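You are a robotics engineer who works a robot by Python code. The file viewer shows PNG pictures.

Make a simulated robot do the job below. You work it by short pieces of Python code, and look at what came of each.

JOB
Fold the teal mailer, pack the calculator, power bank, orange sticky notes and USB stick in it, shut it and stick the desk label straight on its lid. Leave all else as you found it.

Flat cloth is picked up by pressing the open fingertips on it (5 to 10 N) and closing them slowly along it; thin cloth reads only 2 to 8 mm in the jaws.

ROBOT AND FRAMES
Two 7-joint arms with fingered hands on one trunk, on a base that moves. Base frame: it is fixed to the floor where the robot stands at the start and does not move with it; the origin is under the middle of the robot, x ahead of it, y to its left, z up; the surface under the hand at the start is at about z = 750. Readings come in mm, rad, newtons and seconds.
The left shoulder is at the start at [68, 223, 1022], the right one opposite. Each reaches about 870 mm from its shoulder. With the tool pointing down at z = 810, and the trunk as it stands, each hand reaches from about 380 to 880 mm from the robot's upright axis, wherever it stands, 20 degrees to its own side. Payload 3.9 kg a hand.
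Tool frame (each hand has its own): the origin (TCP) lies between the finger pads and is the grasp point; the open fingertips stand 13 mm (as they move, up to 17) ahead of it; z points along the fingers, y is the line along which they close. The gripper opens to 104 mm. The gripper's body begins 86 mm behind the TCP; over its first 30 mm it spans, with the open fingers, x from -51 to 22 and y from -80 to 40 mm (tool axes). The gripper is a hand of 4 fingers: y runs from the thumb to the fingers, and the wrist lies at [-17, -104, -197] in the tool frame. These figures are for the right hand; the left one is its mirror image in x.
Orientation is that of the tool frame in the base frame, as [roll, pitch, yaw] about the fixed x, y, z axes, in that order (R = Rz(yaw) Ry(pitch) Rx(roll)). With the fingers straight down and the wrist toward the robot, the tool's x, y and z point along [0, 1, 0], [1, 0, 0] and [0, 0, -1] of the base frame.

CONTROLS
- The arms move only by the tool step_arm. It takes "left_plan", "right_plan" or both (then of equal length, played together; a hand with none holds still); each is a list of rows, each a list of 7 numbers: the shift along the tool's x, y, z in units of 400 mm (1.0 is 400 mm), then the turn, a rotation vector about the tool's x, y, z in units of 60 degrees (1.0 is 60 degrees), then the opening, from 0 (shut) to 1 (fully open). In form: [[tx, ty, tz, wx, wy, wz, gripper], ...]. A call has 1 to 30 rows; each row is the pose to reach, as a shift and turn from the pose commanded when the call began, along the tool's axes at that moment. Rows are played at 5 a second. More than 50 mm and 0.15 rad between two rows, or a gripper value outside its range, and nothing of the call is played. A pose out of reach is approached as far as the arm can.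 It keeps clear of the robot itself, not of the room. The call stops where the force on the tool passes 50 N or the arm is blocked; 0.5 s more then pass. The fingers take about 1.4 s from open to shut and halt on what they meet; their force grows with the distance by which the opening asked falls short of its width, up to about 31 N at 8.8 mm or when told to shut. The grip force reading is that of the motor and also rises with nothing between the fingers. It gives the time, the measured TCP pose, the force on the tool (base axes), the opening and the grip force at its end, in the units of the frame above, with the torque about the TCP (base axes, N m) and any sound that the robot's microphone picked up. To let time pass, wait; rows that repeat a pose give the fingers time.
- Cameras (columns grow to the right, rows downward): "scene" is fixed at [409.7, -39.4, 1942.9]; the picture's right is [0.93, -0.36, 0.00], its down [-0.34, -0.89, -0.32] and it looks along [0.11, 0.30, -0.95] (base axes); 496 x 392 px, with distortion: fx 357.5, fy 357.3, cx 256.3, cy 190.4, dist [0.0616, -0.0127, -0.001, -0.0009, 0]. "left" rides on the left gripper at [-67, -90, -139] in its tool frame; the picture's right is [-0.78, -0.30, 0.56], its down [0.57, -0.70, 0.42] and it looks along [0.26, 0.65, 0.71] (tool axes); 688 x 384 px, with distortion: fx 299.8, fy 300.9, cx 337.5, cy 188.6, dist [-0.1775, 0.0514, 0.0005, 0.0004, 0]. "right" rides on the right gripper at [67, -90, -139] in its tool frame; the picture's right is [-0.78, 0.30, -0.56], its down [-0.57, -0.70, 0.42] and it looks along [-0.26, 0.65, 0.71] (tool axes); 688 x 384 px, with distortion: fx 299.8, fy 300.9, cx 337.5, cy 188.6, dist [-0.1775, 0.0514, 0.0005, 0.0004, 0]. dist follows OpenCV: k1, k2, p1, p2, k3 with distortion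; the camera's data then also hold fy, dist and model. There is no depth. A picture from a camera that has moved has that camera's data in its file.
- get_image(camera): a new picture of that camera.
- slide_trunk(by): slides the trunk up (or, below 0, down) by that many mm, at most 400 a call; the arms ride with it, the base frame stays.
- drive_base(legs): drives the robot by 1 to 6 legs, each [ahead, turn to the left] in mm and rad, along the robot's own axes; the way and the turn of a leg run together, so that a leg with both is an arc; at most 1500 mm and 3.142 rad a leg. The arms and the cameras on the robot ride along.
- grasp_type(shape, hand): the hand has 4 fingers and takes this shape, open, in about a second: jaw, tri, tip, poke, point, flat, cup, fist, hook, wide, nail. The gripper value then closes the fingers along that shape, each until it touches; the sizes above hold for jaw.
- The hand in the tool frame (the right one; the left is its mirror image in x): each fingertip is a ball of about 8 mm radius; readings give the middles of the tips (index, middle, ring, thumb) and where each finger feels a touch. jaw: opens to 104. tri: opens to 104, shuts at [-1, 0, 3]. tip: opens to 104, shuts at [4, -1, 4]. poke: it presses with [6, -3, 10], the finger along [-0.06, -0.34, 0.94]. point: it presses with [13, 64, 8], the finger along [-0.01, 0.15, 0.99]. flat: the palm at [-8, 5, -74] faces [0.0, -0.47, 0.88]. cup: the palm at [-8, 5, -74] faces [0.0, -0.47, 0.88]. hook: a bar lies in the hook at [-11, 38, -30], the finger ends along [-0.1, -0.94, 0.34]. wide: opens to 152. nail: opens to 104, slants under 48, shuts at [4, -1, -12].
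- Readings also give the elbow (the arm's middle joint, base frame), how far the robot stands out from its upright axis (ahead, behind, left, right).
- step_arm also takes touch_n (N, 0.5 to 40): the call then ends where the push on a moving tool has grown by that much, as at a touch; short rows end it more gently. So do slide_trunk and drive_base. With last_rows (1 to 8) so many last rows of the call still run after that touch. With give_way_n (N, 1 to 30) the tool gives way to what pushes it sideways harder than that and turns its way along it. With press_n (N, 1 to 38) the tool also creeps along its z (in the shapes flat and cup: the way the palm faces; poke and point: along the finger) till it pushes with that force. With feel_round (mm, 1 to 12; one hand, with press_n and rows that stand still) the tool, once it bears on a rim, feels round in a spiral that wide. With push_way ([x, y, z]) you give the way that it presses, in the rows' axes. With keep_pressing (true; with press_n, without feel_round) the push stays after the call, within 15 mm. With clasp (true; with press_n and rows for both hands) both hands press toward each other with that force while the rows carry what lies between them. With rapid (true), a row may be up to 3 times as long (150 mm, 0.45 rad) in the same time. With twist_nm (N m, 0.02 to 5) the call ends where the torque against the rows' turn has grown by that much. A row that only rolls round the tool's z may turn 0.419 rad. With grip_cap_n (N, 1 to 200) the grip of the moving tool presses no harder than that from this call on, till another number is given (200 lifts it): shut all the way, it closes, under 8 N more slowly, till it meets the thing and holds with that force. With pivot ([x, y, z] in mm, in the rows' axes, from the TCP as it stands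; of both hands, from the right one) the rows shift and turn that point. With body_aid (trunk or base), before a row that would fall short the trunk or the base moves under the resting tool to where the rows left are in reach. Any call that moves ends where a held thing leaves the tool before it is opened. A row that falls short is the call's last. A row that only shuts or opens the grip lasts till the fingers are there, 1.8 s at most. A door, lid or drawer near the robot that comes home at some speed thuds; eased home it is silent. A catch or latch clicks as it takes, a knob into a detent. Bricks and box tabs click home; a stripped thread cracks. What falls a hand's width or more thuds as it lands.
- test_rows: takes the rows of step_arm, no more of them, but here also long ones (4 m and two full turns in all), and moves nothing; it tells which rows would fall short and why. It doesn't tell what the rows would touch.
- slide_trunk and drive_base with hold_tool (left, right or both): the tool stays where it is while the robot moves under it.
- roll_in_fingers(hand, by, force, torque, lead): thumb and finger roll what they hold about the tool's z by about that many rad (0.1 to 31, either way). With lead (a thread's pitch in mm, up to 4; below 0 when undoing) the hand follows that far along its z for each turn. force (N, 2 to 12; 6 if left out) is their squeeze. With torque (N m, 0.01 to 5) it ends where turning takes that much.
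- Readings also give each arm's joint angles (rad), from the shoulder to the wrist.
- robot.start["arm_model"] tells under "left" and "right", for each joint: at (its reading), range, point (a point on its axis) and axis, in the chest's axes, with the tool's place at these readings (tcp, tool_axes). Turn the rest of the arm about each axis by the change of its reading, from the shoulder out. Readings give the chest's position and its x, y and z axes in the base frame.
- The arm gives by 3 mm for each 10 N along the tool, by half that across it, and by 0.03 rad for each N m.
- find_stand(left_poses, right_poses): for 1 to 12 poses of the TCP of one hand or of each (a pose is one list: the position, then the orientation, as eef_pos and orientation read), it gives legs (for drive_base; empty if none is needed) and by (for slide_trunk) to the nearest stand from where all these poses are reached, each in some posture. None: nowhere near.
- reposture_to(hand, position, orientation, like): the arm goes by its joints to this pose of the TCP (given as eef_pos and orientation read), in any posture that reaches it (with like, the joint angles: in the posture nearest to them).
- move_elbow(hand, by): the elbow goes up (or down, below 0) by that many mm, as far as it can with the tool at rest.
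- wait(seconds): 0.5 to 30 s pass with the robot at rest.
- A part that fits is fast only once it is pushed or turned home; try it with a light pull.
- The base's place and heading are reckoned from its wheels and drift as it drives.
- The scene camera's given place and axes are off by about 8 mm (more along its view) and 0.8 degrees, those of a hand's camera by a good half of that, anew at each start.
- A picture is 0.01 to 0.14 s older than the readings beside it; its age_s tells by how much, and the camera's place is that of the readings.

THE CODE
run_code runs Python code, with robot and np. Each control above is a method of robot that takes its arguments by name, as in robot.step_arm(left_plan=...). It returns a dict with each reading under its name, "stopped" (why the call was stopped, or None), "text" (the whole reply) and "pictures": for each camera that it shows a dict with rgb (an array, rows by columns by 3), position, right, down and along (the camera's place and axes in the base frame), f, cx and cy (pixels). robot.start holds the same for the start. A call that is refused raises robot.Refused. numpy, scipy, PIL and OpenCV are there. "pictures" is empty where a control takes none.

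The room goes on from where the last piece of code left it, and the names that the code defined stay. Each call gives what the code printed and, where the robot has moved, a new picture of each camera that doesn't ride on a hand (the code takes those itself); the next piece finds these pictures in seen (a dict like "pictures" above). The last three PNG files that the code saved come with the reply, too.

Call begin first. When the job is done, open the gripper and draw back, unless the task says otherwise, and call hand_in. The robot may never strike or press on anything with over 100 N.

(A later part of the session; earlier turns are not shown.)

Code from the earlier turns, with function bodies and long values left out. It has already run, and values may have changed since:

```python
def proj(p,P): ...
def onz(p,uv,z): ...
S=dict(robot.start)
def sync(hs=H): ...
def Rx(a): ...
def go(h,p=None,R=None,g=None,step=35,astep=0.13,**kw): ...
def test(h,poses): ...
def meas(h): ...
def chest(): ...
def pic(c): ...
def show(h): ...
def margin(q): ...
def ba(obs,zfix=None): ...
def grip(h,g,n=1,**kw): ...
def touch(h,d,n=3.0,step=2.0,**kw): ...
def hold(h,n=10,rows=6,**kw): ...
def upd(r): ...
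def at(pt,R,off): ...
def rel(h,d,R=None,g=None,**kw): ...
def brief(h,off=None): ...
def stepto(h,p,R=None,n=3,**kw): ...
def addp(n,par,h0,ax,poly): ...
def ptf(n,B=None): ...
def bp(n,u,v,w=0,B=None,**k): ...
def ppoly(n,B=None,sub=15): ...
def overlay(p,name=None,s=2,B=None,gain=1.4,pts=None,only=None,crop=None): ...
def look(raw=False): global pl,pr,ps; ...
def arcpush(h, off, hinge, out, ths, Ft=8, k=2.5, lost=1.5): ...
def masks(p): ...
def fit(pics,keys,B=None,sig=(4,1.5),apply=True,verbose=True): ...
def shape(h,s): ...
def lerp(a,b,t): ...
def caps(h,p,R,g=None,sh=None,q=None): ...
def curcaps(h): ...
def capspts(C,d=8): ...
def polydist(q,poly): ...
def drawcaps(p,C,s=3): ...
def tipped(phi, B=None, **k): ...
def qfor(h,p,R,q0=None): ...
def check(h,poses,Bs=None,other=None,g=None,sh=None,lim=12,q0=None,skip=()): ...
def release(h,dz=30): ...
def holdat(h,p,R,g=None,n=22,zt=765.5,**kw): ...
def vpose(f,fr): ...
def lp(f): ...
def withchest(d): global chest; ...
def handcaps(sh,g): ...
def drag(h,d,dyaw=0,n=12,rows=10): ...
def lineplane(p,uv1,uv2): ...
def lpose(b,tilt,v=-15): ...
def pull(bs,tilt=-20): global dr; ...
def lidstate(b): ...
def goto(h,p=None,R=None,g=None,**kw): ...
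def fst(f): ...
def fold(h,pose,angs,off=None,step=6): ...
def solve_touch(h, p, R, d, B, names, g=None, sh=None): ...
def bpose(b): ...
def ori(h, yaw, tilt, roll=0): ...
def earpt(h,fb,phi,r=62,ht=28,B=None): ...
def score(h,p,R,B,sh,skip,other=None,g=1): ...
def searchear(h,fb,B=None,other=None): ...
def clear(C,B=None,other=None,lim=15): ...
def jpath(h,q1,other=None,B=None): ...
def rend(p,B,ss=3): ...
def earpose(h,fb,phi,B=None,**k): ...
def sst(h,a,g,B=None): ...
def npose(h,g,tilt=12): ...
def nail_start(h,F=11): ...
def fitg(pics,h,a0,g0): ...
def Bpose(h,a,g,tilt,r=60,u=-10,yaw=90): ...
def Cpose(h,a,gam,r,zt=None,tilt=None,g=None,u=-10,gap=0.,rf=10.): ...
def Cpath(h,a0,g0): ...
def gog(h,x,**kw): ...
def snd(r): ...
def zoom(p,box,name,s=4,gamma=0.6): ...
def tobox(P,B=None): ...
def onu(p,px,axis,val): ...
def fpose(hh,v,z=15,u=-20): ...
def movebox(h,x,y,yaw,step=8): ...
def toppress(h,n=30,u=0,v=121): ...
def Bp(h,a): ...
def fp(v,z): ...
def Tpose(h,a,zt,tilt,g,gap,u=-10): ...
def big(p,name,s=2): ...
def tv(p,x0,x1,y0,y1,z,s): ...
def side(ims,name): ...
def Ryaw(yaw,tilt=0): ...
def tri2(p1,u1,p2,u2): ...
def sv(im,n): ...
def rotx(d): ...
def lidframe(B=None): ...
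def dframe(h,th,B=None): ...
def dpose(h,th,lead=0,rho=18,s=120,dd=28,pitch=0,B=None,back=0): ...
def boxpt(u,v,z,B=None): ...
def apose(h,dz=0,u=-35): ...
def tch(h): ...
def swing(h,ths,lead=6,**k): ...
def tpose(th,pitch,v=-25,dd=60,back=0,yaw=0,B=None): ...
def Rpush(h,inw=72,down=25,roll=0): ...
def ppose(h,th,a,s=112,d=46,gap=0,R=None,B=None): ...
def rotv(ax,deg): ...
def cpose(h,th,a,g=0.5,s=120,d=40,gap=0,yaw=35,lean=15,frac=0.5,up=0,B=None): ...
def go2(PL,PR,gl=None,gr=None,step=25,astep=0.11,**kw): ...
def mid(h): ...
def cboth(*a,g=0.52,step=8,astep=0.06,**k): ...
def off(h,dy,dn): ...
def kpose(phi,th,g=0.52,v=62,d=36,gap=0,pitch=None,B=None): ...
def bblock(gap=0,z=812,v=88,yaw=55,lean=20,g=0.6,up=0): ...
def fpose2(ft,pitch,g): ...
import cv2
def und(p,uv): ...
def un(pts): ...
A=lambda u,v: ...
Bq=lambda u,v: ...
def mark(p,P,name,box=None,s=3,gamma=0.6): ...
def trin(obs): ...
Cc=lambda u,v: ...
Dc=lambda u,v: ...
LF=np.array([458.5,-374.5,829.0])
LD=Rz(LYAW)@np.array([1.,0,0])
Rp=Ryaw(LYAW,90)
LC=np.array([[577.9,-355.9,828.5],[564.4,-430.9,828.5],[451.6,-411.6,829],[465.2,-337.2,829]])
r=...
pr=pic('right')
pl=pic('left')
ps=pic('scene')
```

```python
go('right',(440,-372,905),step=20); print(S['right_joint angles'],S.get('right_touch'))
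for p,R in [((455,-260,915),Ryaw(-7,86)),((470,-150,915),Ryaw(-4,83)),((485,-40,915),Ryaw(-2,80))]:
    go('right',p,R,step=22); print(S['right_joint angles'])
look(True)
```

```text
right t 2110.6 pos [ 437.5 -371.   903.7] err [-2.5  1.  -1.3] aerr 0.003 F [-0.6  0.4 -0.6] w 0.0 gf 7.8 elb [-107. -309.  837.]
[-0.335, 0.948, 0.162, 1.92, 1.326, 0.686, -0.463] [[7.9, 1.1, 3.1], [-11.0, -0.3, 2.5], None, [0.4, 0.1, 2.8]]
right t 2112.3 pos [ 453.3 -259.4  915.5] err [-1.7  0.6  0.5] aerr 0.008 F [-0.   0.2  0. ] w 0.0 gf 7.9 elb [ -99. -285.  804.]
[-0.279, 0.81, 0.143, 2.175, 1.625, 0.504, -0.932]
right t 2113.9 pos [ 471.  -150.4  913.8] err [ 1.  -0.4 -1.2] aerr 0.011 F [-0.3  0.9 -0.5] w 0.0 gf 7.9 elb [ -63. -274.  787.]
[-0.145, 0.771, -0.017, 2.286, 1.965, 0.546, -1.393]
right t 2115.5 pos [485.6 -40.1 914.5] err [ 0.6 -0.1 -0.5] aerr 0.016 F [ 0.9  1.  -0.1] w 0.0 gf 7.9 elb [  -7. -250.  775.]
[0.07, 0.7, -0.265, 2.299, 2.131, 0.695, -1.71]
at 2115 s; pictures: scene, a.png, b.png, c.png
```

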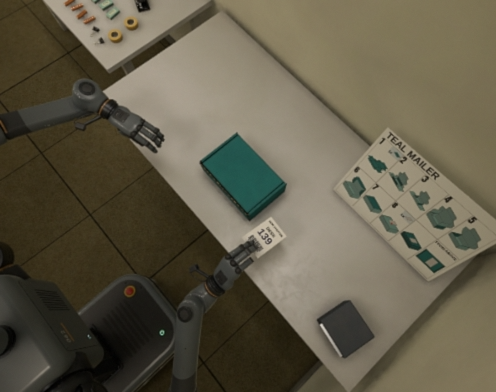

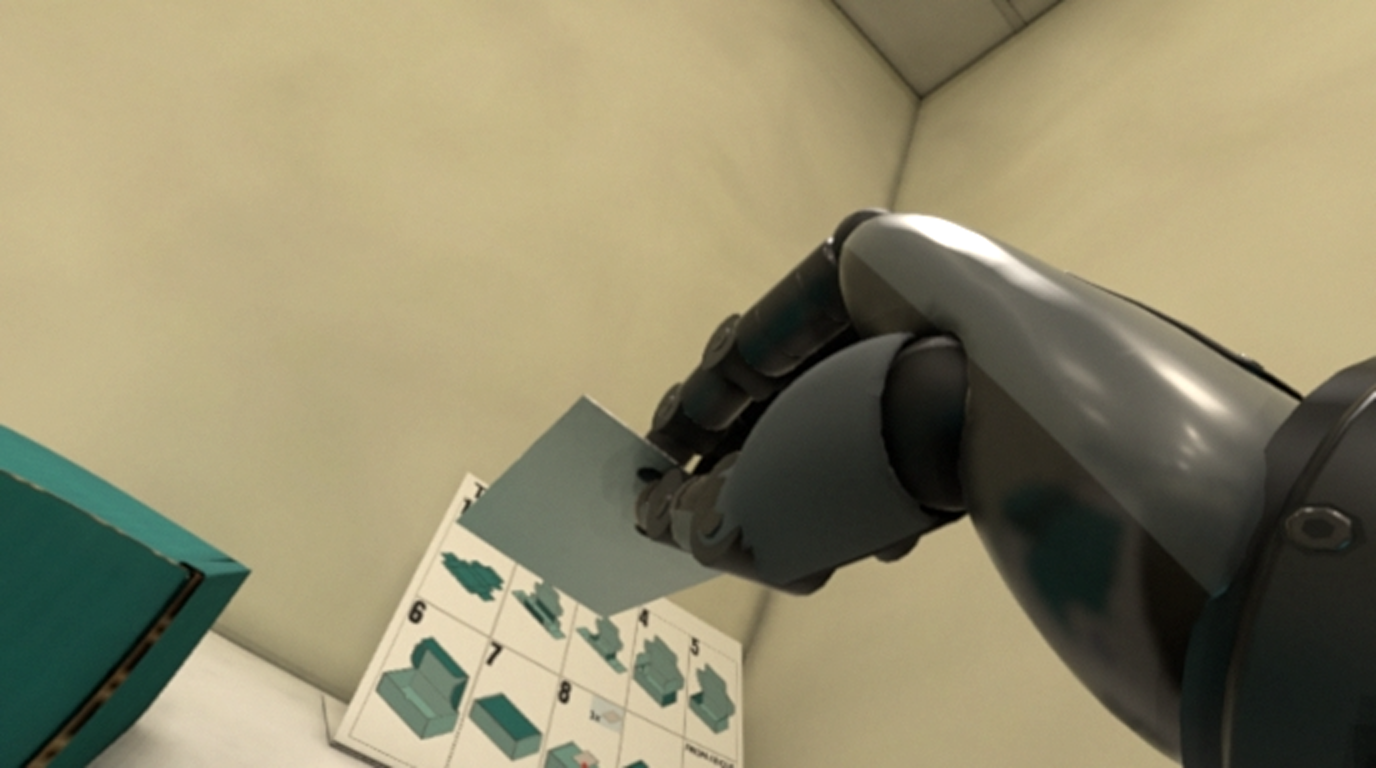

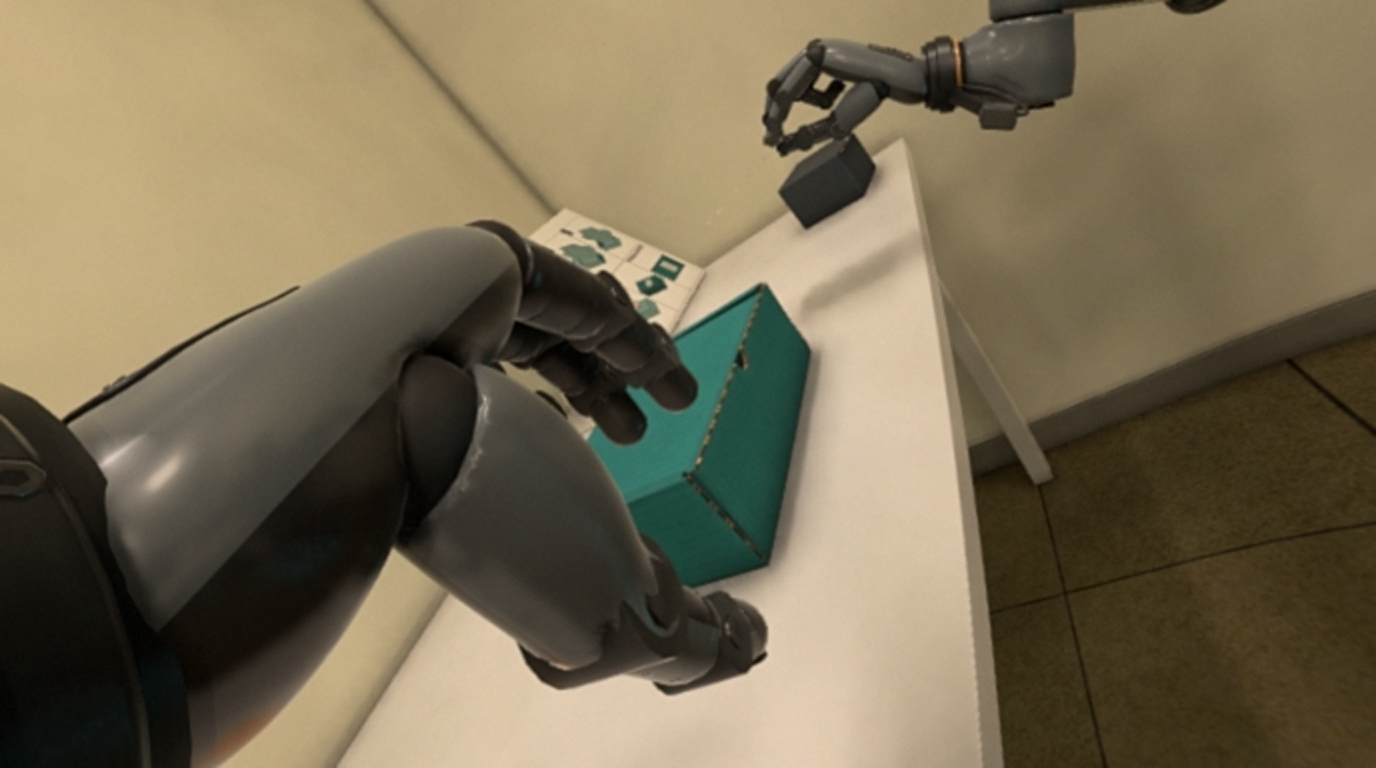

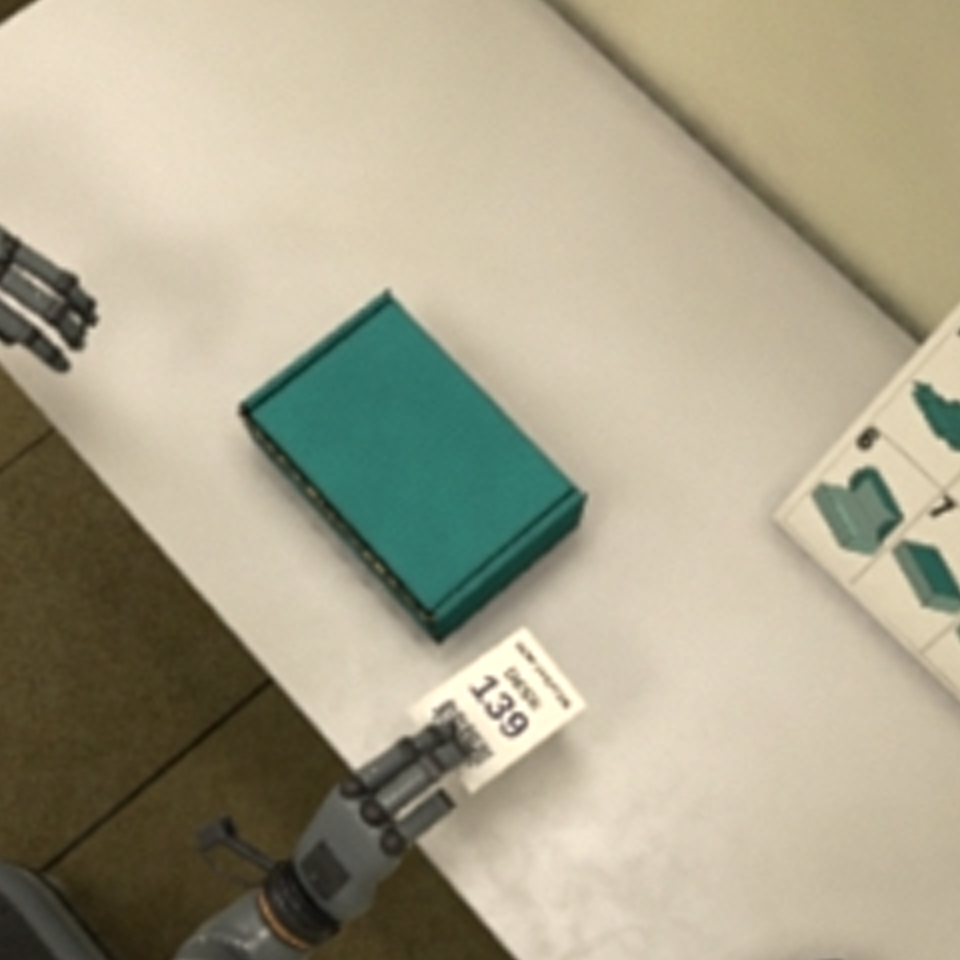

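```python
r=upd(robot.drive_base(legs=[[110,0]])); print(r['stopped']); sync(); show('right'); show('left'); print(chest()[0])
for p,R in [((585,60,915),Ryaw(0,78)),((585,161,915),Ryaw(0,76))]:
    print(test('right',[(p,R)]))
    go('right',p,R,step=22); print(S['right_joint angles'])
look(True)
```

```text
None
right t 2117.2 pos [592.3 -38.7 915.2] err [0. 0. 0.] aerr 0.000 F [-0.3 -0.2 -0.3] w 0.0 gf 8.4 elb [ 105. -247.  771.]
left t 2117.2 pos [565.5 428.5 901.3] err [0. 0. 0.] aerr 0.000 F [ 0.2 -0.4  0.3] w 63.4 gf 0.0 elb [ 176.  634. 1075.]
[-22.06 152.59 995.1 ]
every row is in reach
right fingertips at the last pose, as now bent (base frame): [[530.0, 271.0, 920.0], [535.0, 253.0, 920.0], [479.0, 212.0, 924.0], [528.0, 262.0, 908.0]]
right t 2118.8 pos [586.2  61.1 913.7] err [ 1.2  1.1 -1.3] aerr 0.005 F [ 0.2 -0.3  0.2] w 0.0 gf 8.3 elb [ 142. -210.  757.]
[0.213, 0.564, -0.469, 2.292, 2.161, 0.806, -1.901]
every row is in reach
right fingertips at the last pose, as now bent (base frame): [[495.0, 365.0, 920.0], [500.0, 348.0, 920.0], [444.0, 306.0, 926.0], [492.0, 357.0, 908.0]]
right t 2120.3 pos [585.1 162.5 915.3] err [0.1 1.5 0.3] aerr 0.002 F [-0.4 -0.7 -0.1] w 0.0 gf 7.9 elb [ 186. -132.  744.]
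[0.37, 0.321, -0.66, 2.157, 2.061, 0.937, -2.023]
at 2120 s; pictures: scene, a.png, b.png, c.png
```

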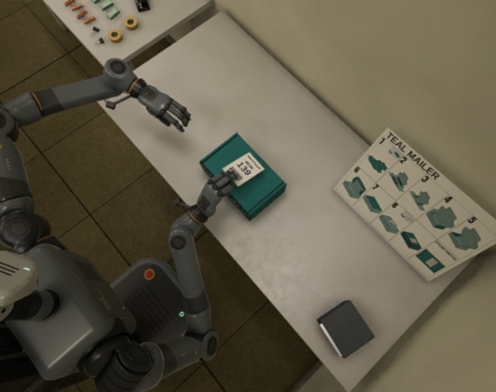

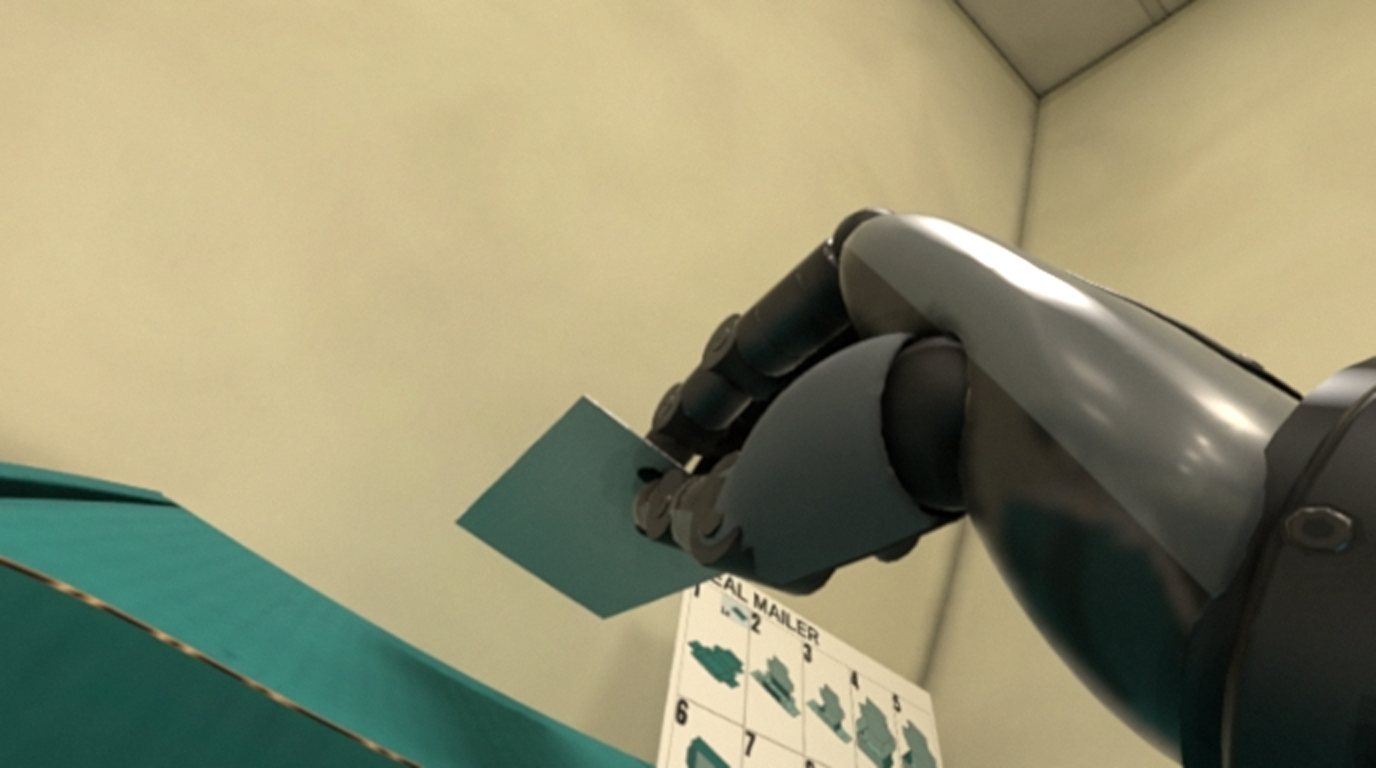

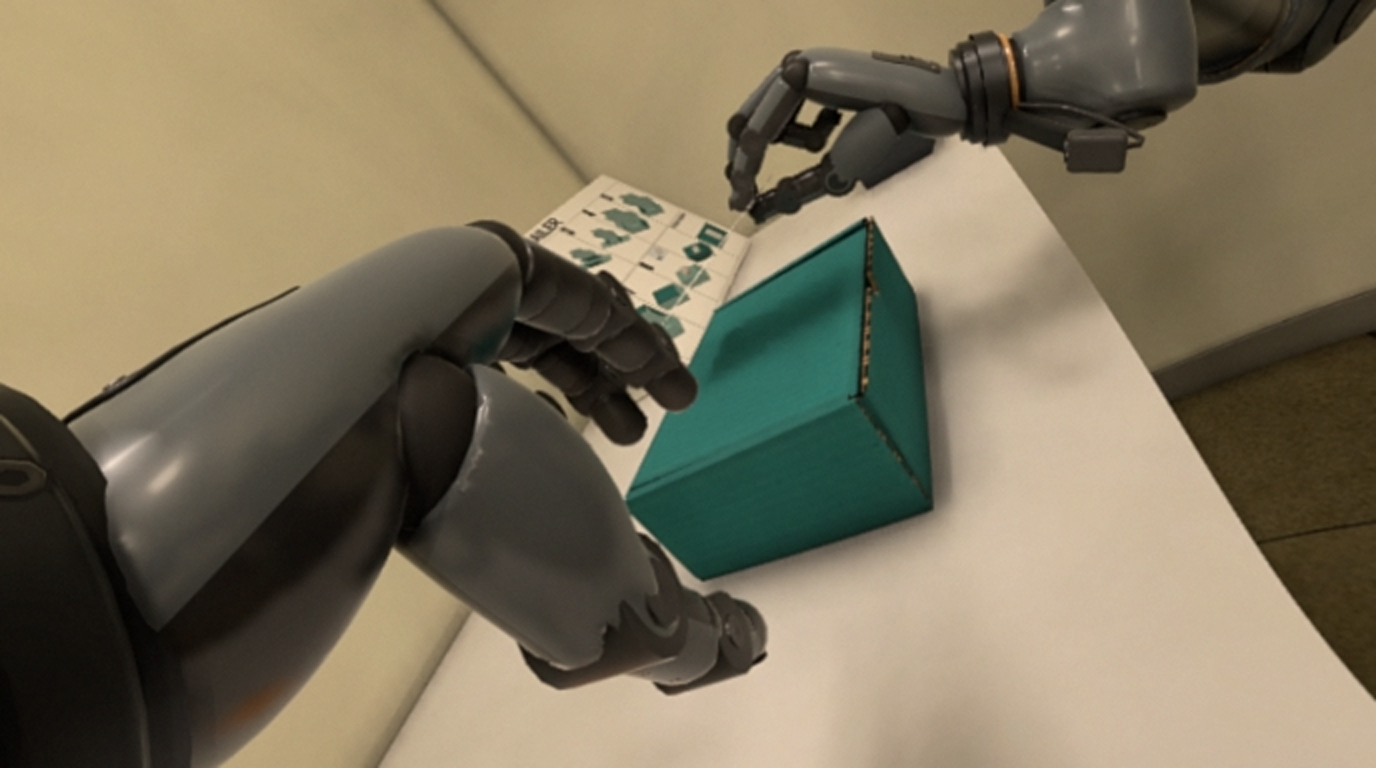

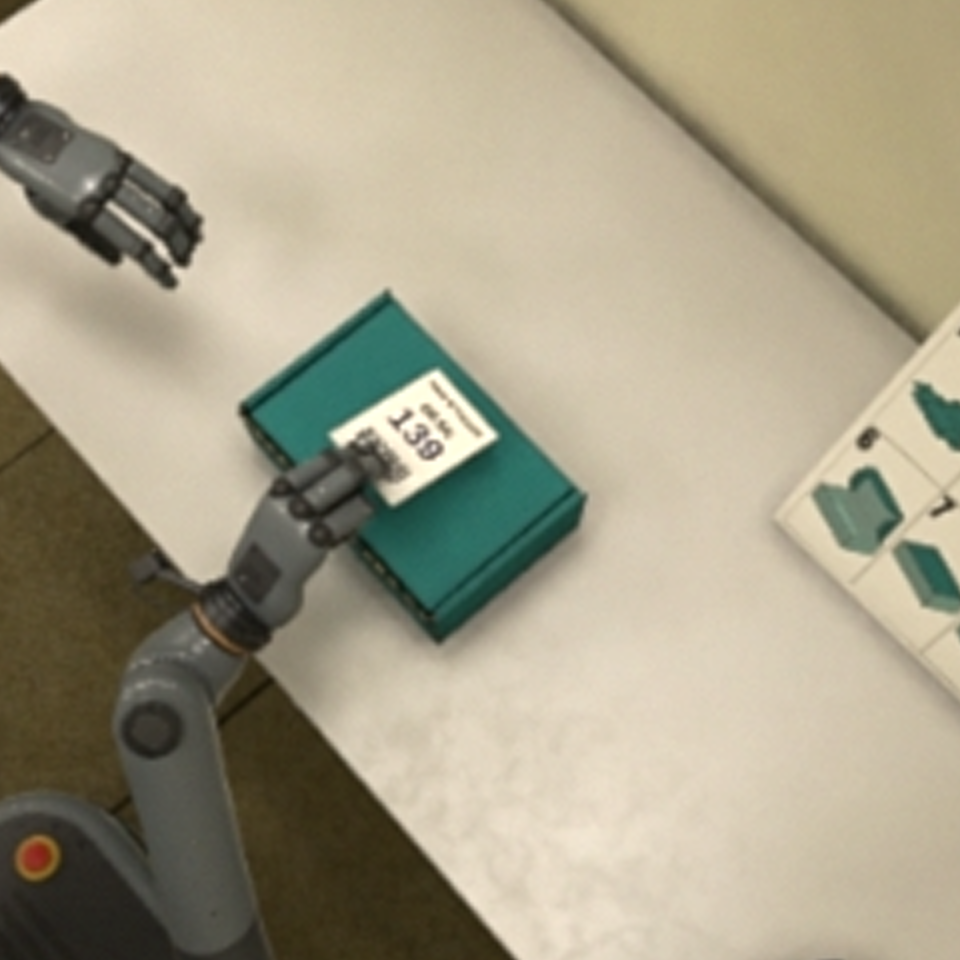

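```python
tgt=np.array([637,165,855.])
cands=[]
for yaw in (30,45,60,75):
  for tilt in (-10,0,10):
    R=ori('left',yaw,tilt)
    for D in (260,320):
        tt=np.array([-67,-90,-139.])+D*np.array([-0.10,0.47,0.877])
        p=tgt-R@tt
        q,e=qfor('left',p,R)
        cam=p+R@np.array([-67,-90,-139.])
        c=clear(caps('left',p,R,0.6,'jaw',q),None,curcaps('right'),40)
        print(yaw,tilt,D,p.round(0),'cam',cam.round(0),'e %.0f m %.2f'%(e,margin(q)),q.round(1),c[:2])
```

```text
30 -10 260 [669. 254. 948.] cam [ 580.  228. 1101.] e 0 m 0.09 [ 2.   0.8 -2.1  0.9 -0.7  1.   2.9] []
30 -10 320 [ 656.  268. 1005.] cam [ 567.  242. 1157.] e 0 m 0.09 [ 2.1  0.8 -2.   0.9 -0.7  1.2  2.9] []
30 0 260 [655. 262. 944.] cam [ 544.  248. 1083.] e 0 m 0.07 [ 2.1  1.  -2.2  1.3 -0.7  0.7  2.9] []
30 0 320 [634. 281. 997.] cam [ 522.  268. 1136.] e 0 m 0.02 [ 2.2  1.1 -2.1  1.3 -0.8  0.9  3. ] []
30 10 260 [642. 269. 937.] cam [ 511.  267. 1058.] e 0 m 0.13 [ 2.2  1.1 -2.3  1.5 -0.6  0.4  2.9] []
30 10 320 [613. 293. 984.] cam [ 482.  291. 1105.] e 1 m 0.00 [ 2.2  1.3 -2.2  1.6 -0.8  0.6  3. ] []
45 -10 260 [691. 242. 948.] cam [ 598.  240. 1101.] e 0 m 0.45 [ 1.9  0.7 -2.   0.6 -0.6  1.2  2.6] []
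45 -10 320 [ 682.  260. 1005.] cam [ 589.  258. 1157.] e 0 m 0.46 [ 2.   0.7 -1.9  0.6 -0.7  1.3  2.5] []
45 0 260 [680. 254. 944.] cam [ 569.  270. 1083.] e 0 m 0.45 [ 1.9  0.9 -2.   1.  -0.6  0.9  2.6] []
45 0 320 [664. 278. 997.] cam [ 553.  294. 1136.] e 0 m 0.43 [ 2.   1.  -1.9  1.  -0.6  1.   2.6] []
45 10 260 [669. 264. 937.] cam [ 542.  296. 1058.] e 0 m 0.55 [ 1.9  1.1 -2.   1.3 -0.5  0.6  2.5] []
45 10 320 [647. 294. 984.] cam [ 520.  326. 1105.] e 0 m 0.50 [ 2.   1.2 -1.9  1.3 -0.6  0.8  2.5] []
60 -10 260 [709. 226. 948.] cam [ 619.  248. 1101.] e 60 m 0.00 [ 1.9  0.4 -2.6  0.4  0.2  1.3  2.1] []
60 -10 320 [ 705.  245. 1005.] cam [ 615.  267. 1157.] e 71 m 0.00 [ 2.   0.5 -2.6  0.4  0.2  1.4  2.1] []
60 0 260 [701. 240. 944.] cam [ 598.  284. 1083.] e 0 m 0.61 [ 1.8  0.7 -1.9  0.6 -0.5  1.1  2.2] []
60 0 320 [692. 267. 997.] cam [ 589.  311. 1136.] e 0 m 0.56 [ 1.9  0.7 -1.8  0.6 -0.5  1.3  2.2] []
60 10 260 [694. 253. 937.] cam [ 579.  316. 1058.] e 0 m 0.75 [ 1.8  0.9 -1.8  0.9 -0.4  0.9  2.1] []
60 10 320 [680. 287. 984.] cam [ 566.  351. 1105.] e 0 m 0.78 [ 1.8  1.  -1.8  1.  -0.4  1.   2.1] []
75 -10 260 [723. 205. 948.] cam [ 641.  250. 1101.] e 168 m 0.00 [ 2.   0.4 -2.6  0.4  0.4  1.4  1.8] []
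75 -10 320 [ 723.  225. 1005.] cam [ 642.  269. 1157.] e 257 m 0.00 [ 1.9  0.3 -2.6  0.1  0.6  1.6  1.9] []
75 0 260 [718. 220. 944.] cam [ 630.  290. 1083.] e 120 m 0.00 [ 1.8  0.3 -2.6  0.1  0.5  1.5  1.8] []
75 0 320 [717. 249. 997.] cam [ 629.  319. 1136.] e 149 m 0.00 [ 1.8  0.4 -2.6  0.1  0.6  1.6  1.8] []
75 10 260 [714. 235. 937.] cam [ 620.  326. 1058.] e 0 m 0.22 [ 1.7  0.5 -2.2  0.3  0.2  1.4  1.7] []
75 10 320 [711. 272. 984.] cam [ 616.  363. 1105.] e 72 m 0.00 [ 1.8  0.5 -2.6  0.2  0.6  1.5  1.7] []
at 2120 s; pictures: none, as the robot has not moved
```

```python
go('left',(600,380,960),ori('left',65,15),g=0.3)
go('left',(690,260,955),ori('left',58,5),g=0.3); print(S['left_joint angles'])
p1=pic('left'); big(p1,'a.png')
go('left',(660,300,990),ori('left',48,8),g=0.3)
p2=pic('left'); big(p2,'b.png'); pr=pic('right'); ps=pic('scene')
```

```text
left t 2121.3 pos [598.9 381.2 958.2] err [-1.1  1.2 -1.8] aerr 0.006 F [-0.6  0.2 -0.8] w 40.9 gf 0.7 elb [ 211.  600. 1114.]
left t 2123.0 pos [688.7 259.5 954.8] err [-1.3 -0.5 -0.2] aerr 0.008 F [-0.6  0.2 -0.7] w 31.5 gf 0.1 elb [ 317.  484. 1119.]
[1.857, 0.871, -1.93, 0.894, -0.391, 1.0, 2.182]
left t 2123.8 pos [659.5 298.4 989.8] err [-0.5 -1.6 -0.2] aerr 0.007 F [ 0.5 -1.   0.5] w 31.4 gf 0.0 elb [ 262.  532. 1157.]
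at 2124 s; pictures: scene, a.png, b.png
```

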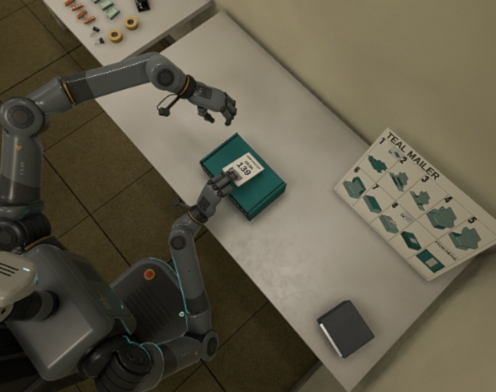

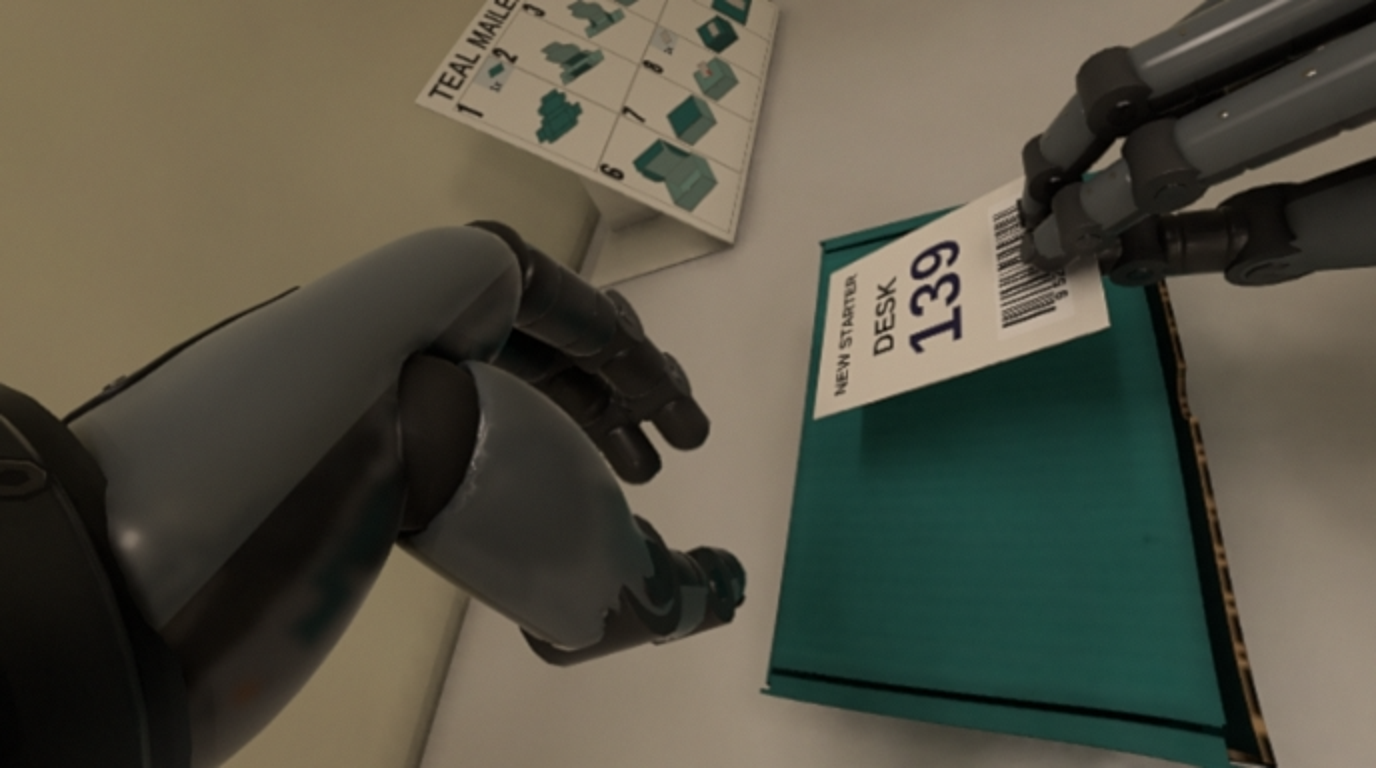

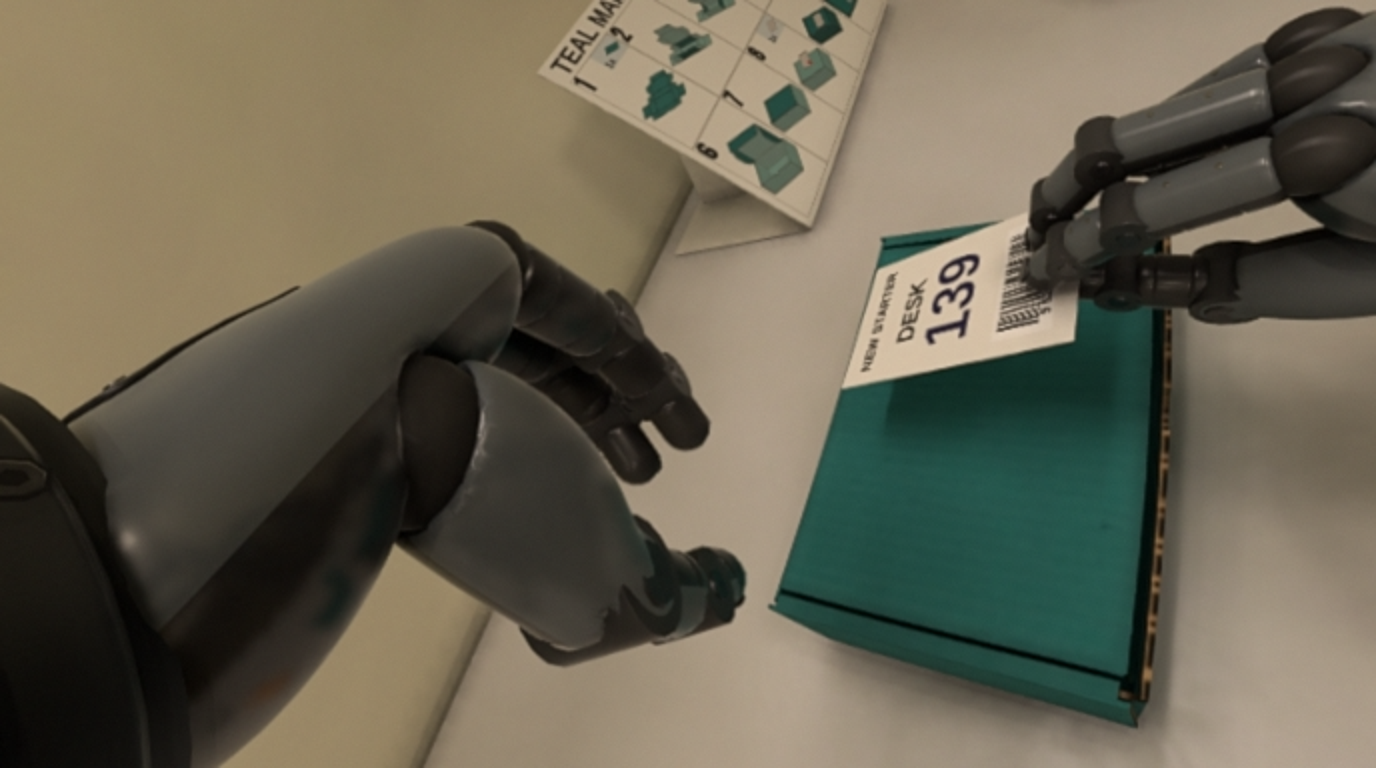

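```python
h2=lambda u,v:np.array([u/2-0.5,v/2-0.5])
LT={}
LT['TL']=trin([(p1,h2(814,419)),(p2,h2(842,389)),(pr,h2(456,521))])
LT['TR']=trin([(p1,h2(831,274)),(p2,h2(878,269)),(pr,h2(604,618))])
LT['BL']=trin([(p1,h2(1110,326)),(p2,h2(1075,341)),(pr,h2(585,395))])
for k,v in LT.items(): print(k,v)
X={k:v[0] for k,v in LT.items()}
d=X['TL']-X['BL']; w=X['TL']-X['TR']
print('len',np.linalg.norm(d),'yaw',np.degrees(np.arctan2(d[1],d[0])),'pitch',np.degrees(np.arcsin(d[2]/np.linalg.norm(d))))
print('wid',np.linalg.norm(w),'yaw',np.degrees(np.arctan2(-w[0],w[1])),'roll',np.degrees(np.arcsin(w[2]/np.linalg.norm(w))))
for nm,a,b in(('hingeL',(772,674),(781,594)),('hingeR',(823,250),(883,246)),('frontL',(1223,725),(1127,676))):
    print(nm,trin([(p1,h2(*a)),(p2,h2(*b))]),onz(p1,[h2(*a)],831).round(1),onz(p2,[h2(*b)],831).round(1))
P,R=meas('right'); print({k:(R.T@(v-P)).round(1) for k,v in X.items()})
sv(tv(p1,530,750,40,320,831,4),'a.png'); sv(tv(p2,530,750,40,320,831,4),'b.png')
```

```text
TL (array([684.5, 201.6, 886.9]), [[1.1, -0.8], [-0.6, -1.9], [-3.0, -0.2]])
TR (array([684.5, 126.2, 884.2]), [[1.0, -0.7], [-0.5, -1.2], [-2.2, 0.2]])
BL (array([577.7, 201.6, 920.2]), [[2.2, -0.4], [-1.3, -1.2], [-1.8, 0.4]])
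len 111.8710418294207 yaw 0.0 pitch -17.317361208526403
wid 75.44832668787294 yaw -0.0 roll 2.0508293488466935
hingeL (array([723.8, 295.1, 820.4]), [[0.5, -0.3], [-0.4, 0.2]]) [[718.6 295.9 831. ]] [[716.8 296.2 831. ]]
hingeR (array([724.8,  47.8, 820.3]), [[0.3, 0.7], [-0.2, -0.6]]) [[719.5  57.3 831. ]] [[717.5  59.6 831. ]]
frontL (array([558.8, 292.2, 815.7]), [[0.1, -0.3], [-0.2, 0.2]]) [[560.5 293.2 831. ]] [[557.9 294.1 831. ]]
{'TL': array([ 39.6,  -2.4, 102.8]), 'TR': array([-35.8,  -5.1, 103.4]), 'BL': array([39.6,  4.3, -8.9])}
at 2124 s; pictures: a.png, b.png
```

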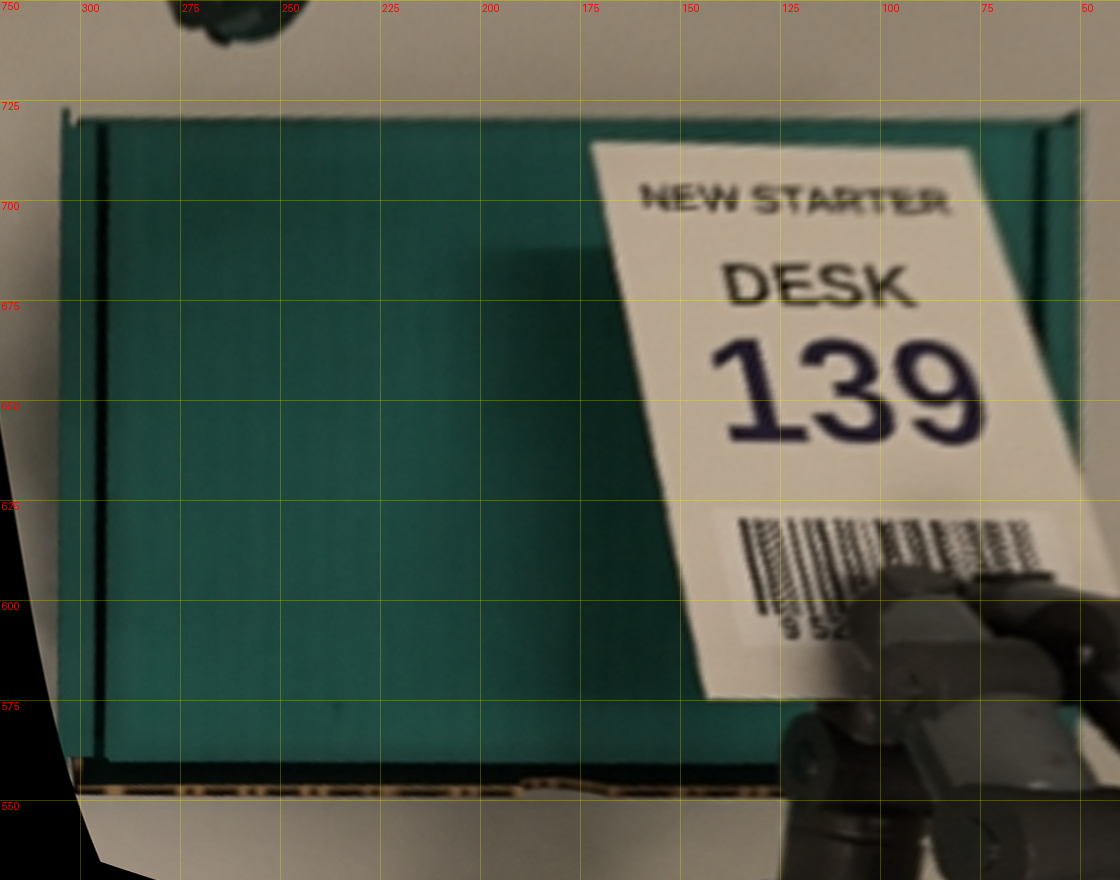

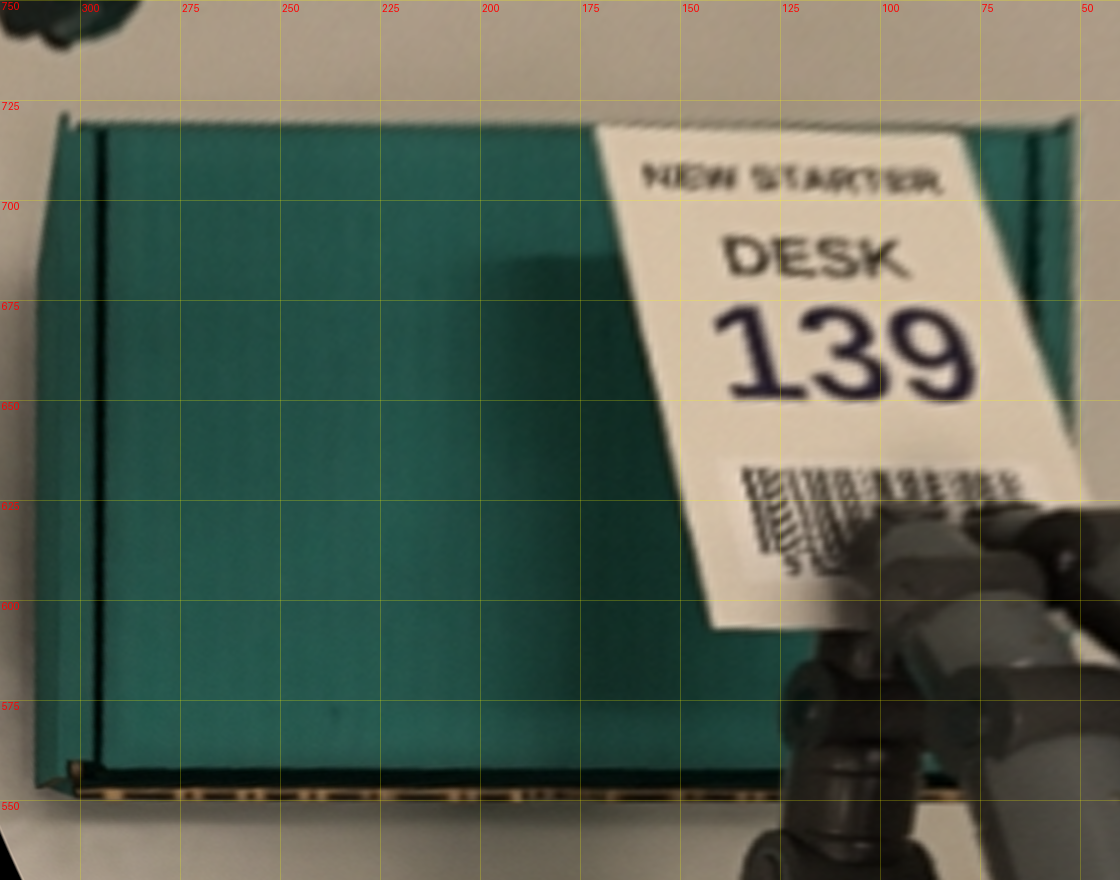

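```python
FE=np.array([2.0,-4.0,103.5])
Rl=Rx(-2.7)@Ryaw(0,73)
def lab(fe,R=None):
    R=Rl if R is None else R
    return np.array(fe,float)-R@FE,R
for z in (840,831.5,828):
    p,R=lab((695.5,160.5,z)); q,e=qfor('right',p,R); print(p.round(1),e,clear(caps('right',p,R,0,'jaw',q),None,curcaps('left'),25)[:6])
go('right',*lab((695.5,160.5,860)),step=10)
r=go('right',*lab((695.5,160.5,840)),step=4,touch_n=2.5)
p2=pic('left'); pr=pic('right'); big(p2,'a.png'); big(pr,'b.png')
P,R=meas('right'); print('FE',P+R@FE)
```

```text
[597.7 160.1 874.1] 4.228225709933931e-05 [(9, 'thumb0', 'front'), (13, 'thumb0', 'lid'), (13, 'thumb0', 'tuck'), (14, 'thumb1', 'front'), (17, 'thumb1', 'lid'), (17, 'thumb1', 'tuck')]
[597.7 160.1 865.6] 6.332735796997127e-06 [(1, 'thumb0', 'front'), (5, 'thumb1', 'front'), (6, 'thumb0', 'lid'), (6, 'thumb0', 'tuck'), (8, 'thumb1', 'lid'), (8, 'thumb1', 'tuck')]
[597.7 160.1 862.1] 8.836533399725464e-07 [(-3, 'thumb0', 'front'), (2, 'thumb1', 'front'), (3, 'thumb0', 'lid'), (3, 'thumb0', 'tuck'), (5, 'thumb1', 'lid'), (5, 'thumb1', 'tuck')]
right t 2124.8 pos [597.8 161.2 892.5] err [ 0.1  1.1 -1.6] aerr 0.003 F [ 0.1 -1.1  0.6] w 0.0 gf 8.0 elb [ 190. -135.  746.]
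right t 2126.3 pos [598.2 159.3 871.8] err [ 0.5 -0.8 -2.3] aerr 0.004 F [ 1.   1.  -0.7] w 0.0 gf 8.1 elb [ 182. -137.  743.]
FE [696.03 160.05 837.81]
at 2126 s; pictures: scene, a.png, b.png
```

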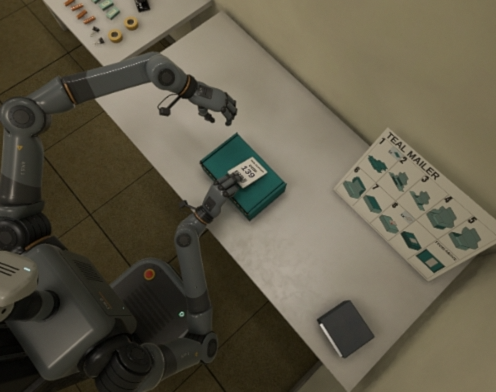

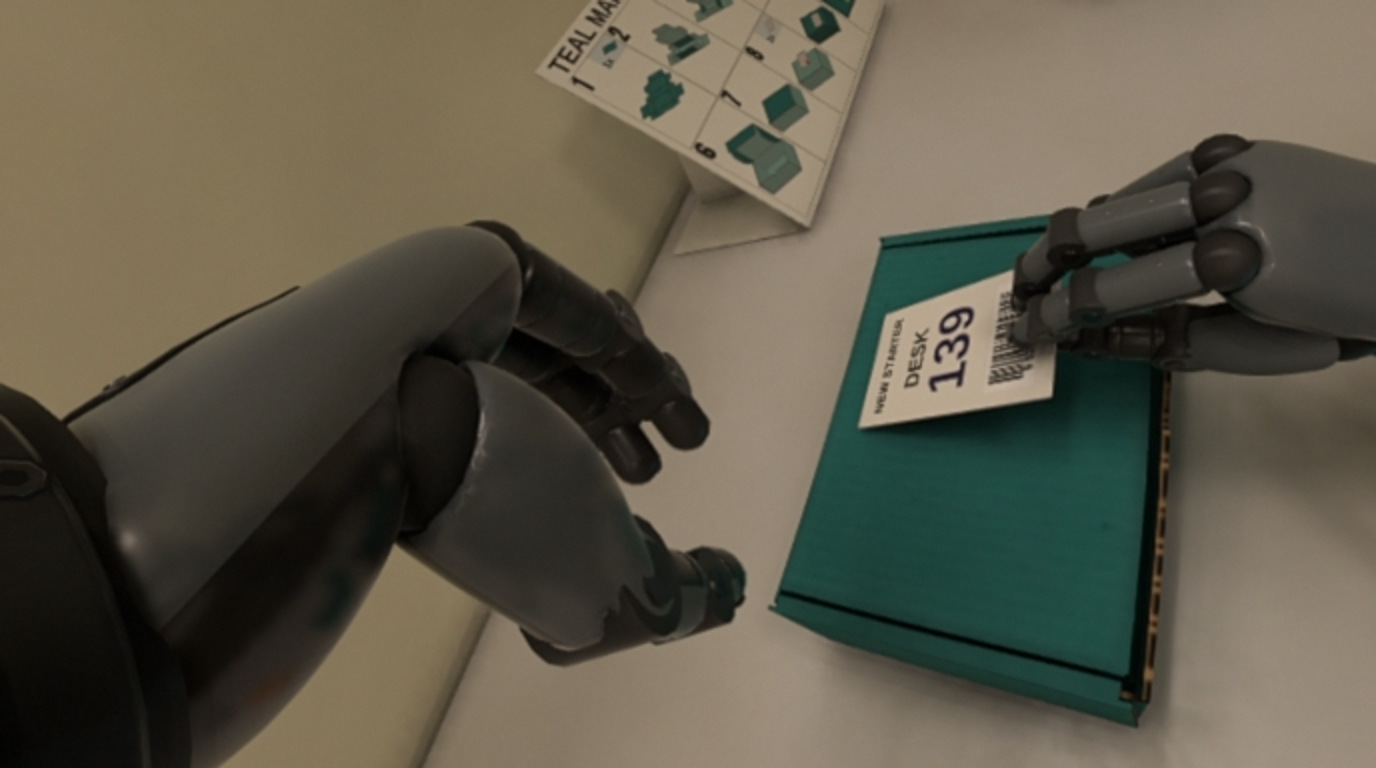

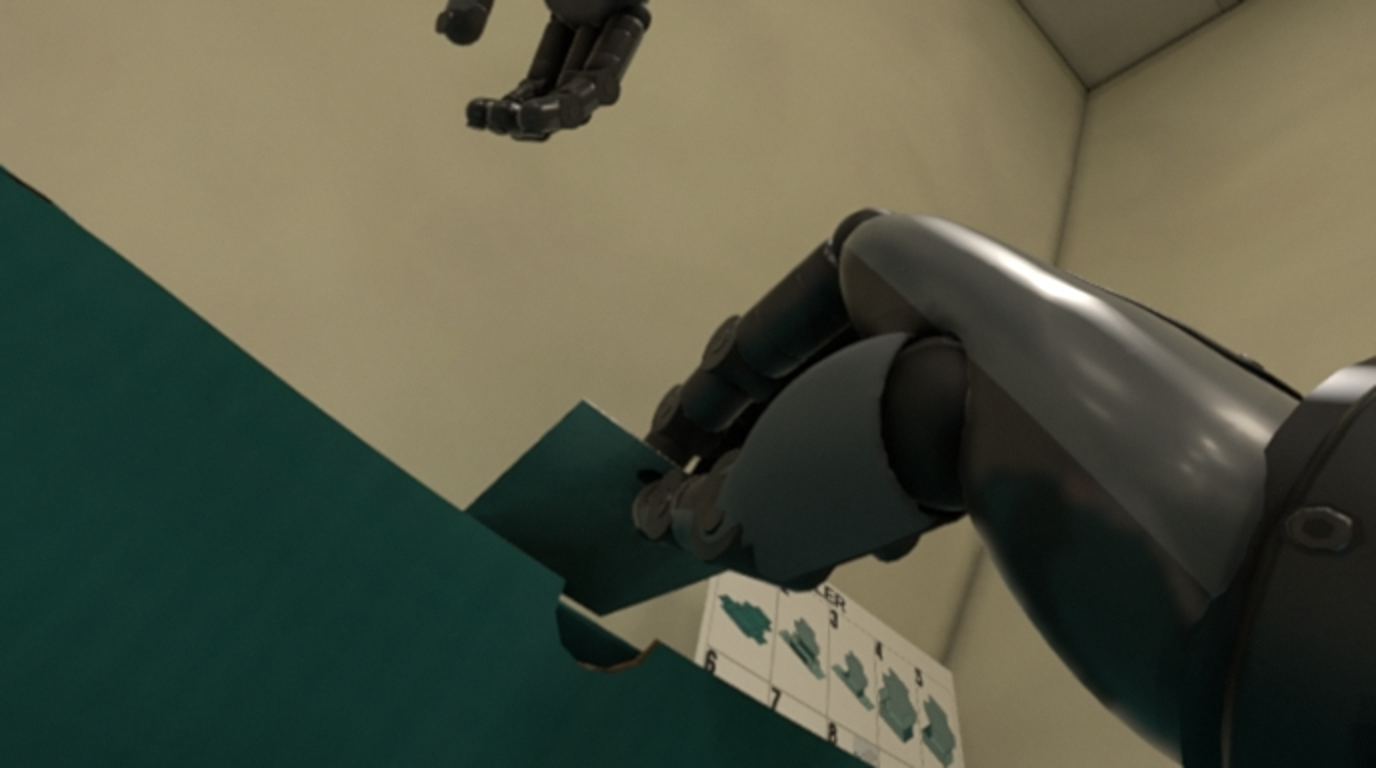

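```python
def edgefit(p,z,A0,A1,half=5,n=40,chan=None,sign=None):
    # subpixel edge along the world segment A0-A1 on plane z; returns points (x,y)
    A0=np.array([*A0,z],float); A1=np.array([*A1,z],float); d=(A1-A0)/np.linalg.norm(A1-A0); nrm=np.array([-d[1],d[0],0])
    img=p['rgb'].astype(np.float32); img=img[...,0] if chan is None else img@np.array(chan,np.float32)
    s=np.arange(-half,half+.01,0.2); out=[]
    for t in np.linspace(0,1,n):
        c=A0+(A1-A0)*t; P=c+s[:,None]*nrm; uv=proj(p,P).astype(np.float32)
        v=cv2.remap(img,uv[:,:1].copy(),uv[:,1:].copy(),cv2.INTER_LINEAR)[:,0]
        g=np.gradient(v); g=np.abs(g) if sign is None else np.maximum(0,g*sign)
        g=np.where(g>0.4*g.max(),g,0); out.append(c+nrm*(g@s/g.sum()))
    out=np.array(out); tt=(out-A0)@d; oo=(out-A0)@nrm; k=np.polyfit(tt,oo,1); res=oo-np.polyval(k,tt)
    m=np.abs(res)<max(0.3,2*res.std()); k=np.polyfit(tt[m],oo[m],1)
    a=np.degrees(np.arctan2(d[1],d[0])+np.arctan(k[0])); a=(a+45)%90-45
    return round(a,2),out[m].mean(0).round(1),round(float((oo[m]-np.polyval(k,tt[m])).std()),2)
print(trin([(p2,h2(886,313)),(pr,h2(601,615))]),trin([(p2,h2(1052,398)),(pr,h2(583,400))]))
for z in (835,838): print(z,onz(p2,[h2(858,428),h2(886,313)],z).round(1))
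e=onz(p2,[h2(858,428),h2(886,313)],837)
print('far edge',edgefit(p2,837,e[0,:2]+[0,-4],e[1,:2]+[0,4],half=3))
print('hinge',edgefit(p2,832,(718,280),(718,75)))
print('lid front',edgefit(p2,830,(558,285),(558,165),half=3,chan=(0,1,0)))
print('lid left',edgefit(p2,831,(570,293.5),(710,293.5),half=2,chan=(0,1,0),sign=-1))
sv(tv(p2,530,750,40,320,834,4),'a.png')
```

```text
(array([696.7, 123.6, 839.1]), [[0.1, -0.4], [-0.6, -0.0]]) (array([590.4, 200.4, 875.1]), [[0.3, -0.8], [-1.3, -0.2]])
835 [[697.6 199.9 835. ]
 [699.1 121.  835. ]]
838 [[695.9 201.3 838. ]
 [697.4 123.3 838. ]]
far edge (np.float64(0.98), array([697.3, 162. , 837. ]), 0.11)
hinge (np.float64(-0.27), array([717.6, 179.7, 832. ]), 0.13)
lid front (np.float64(-0.03), array([556.6, 225. , 830. ]), 0.1)
lid left (np.float64(-0.2), array([641.7, 295.1, 831. ]), 0.08)
at 2126 s; pictures: a.png
```

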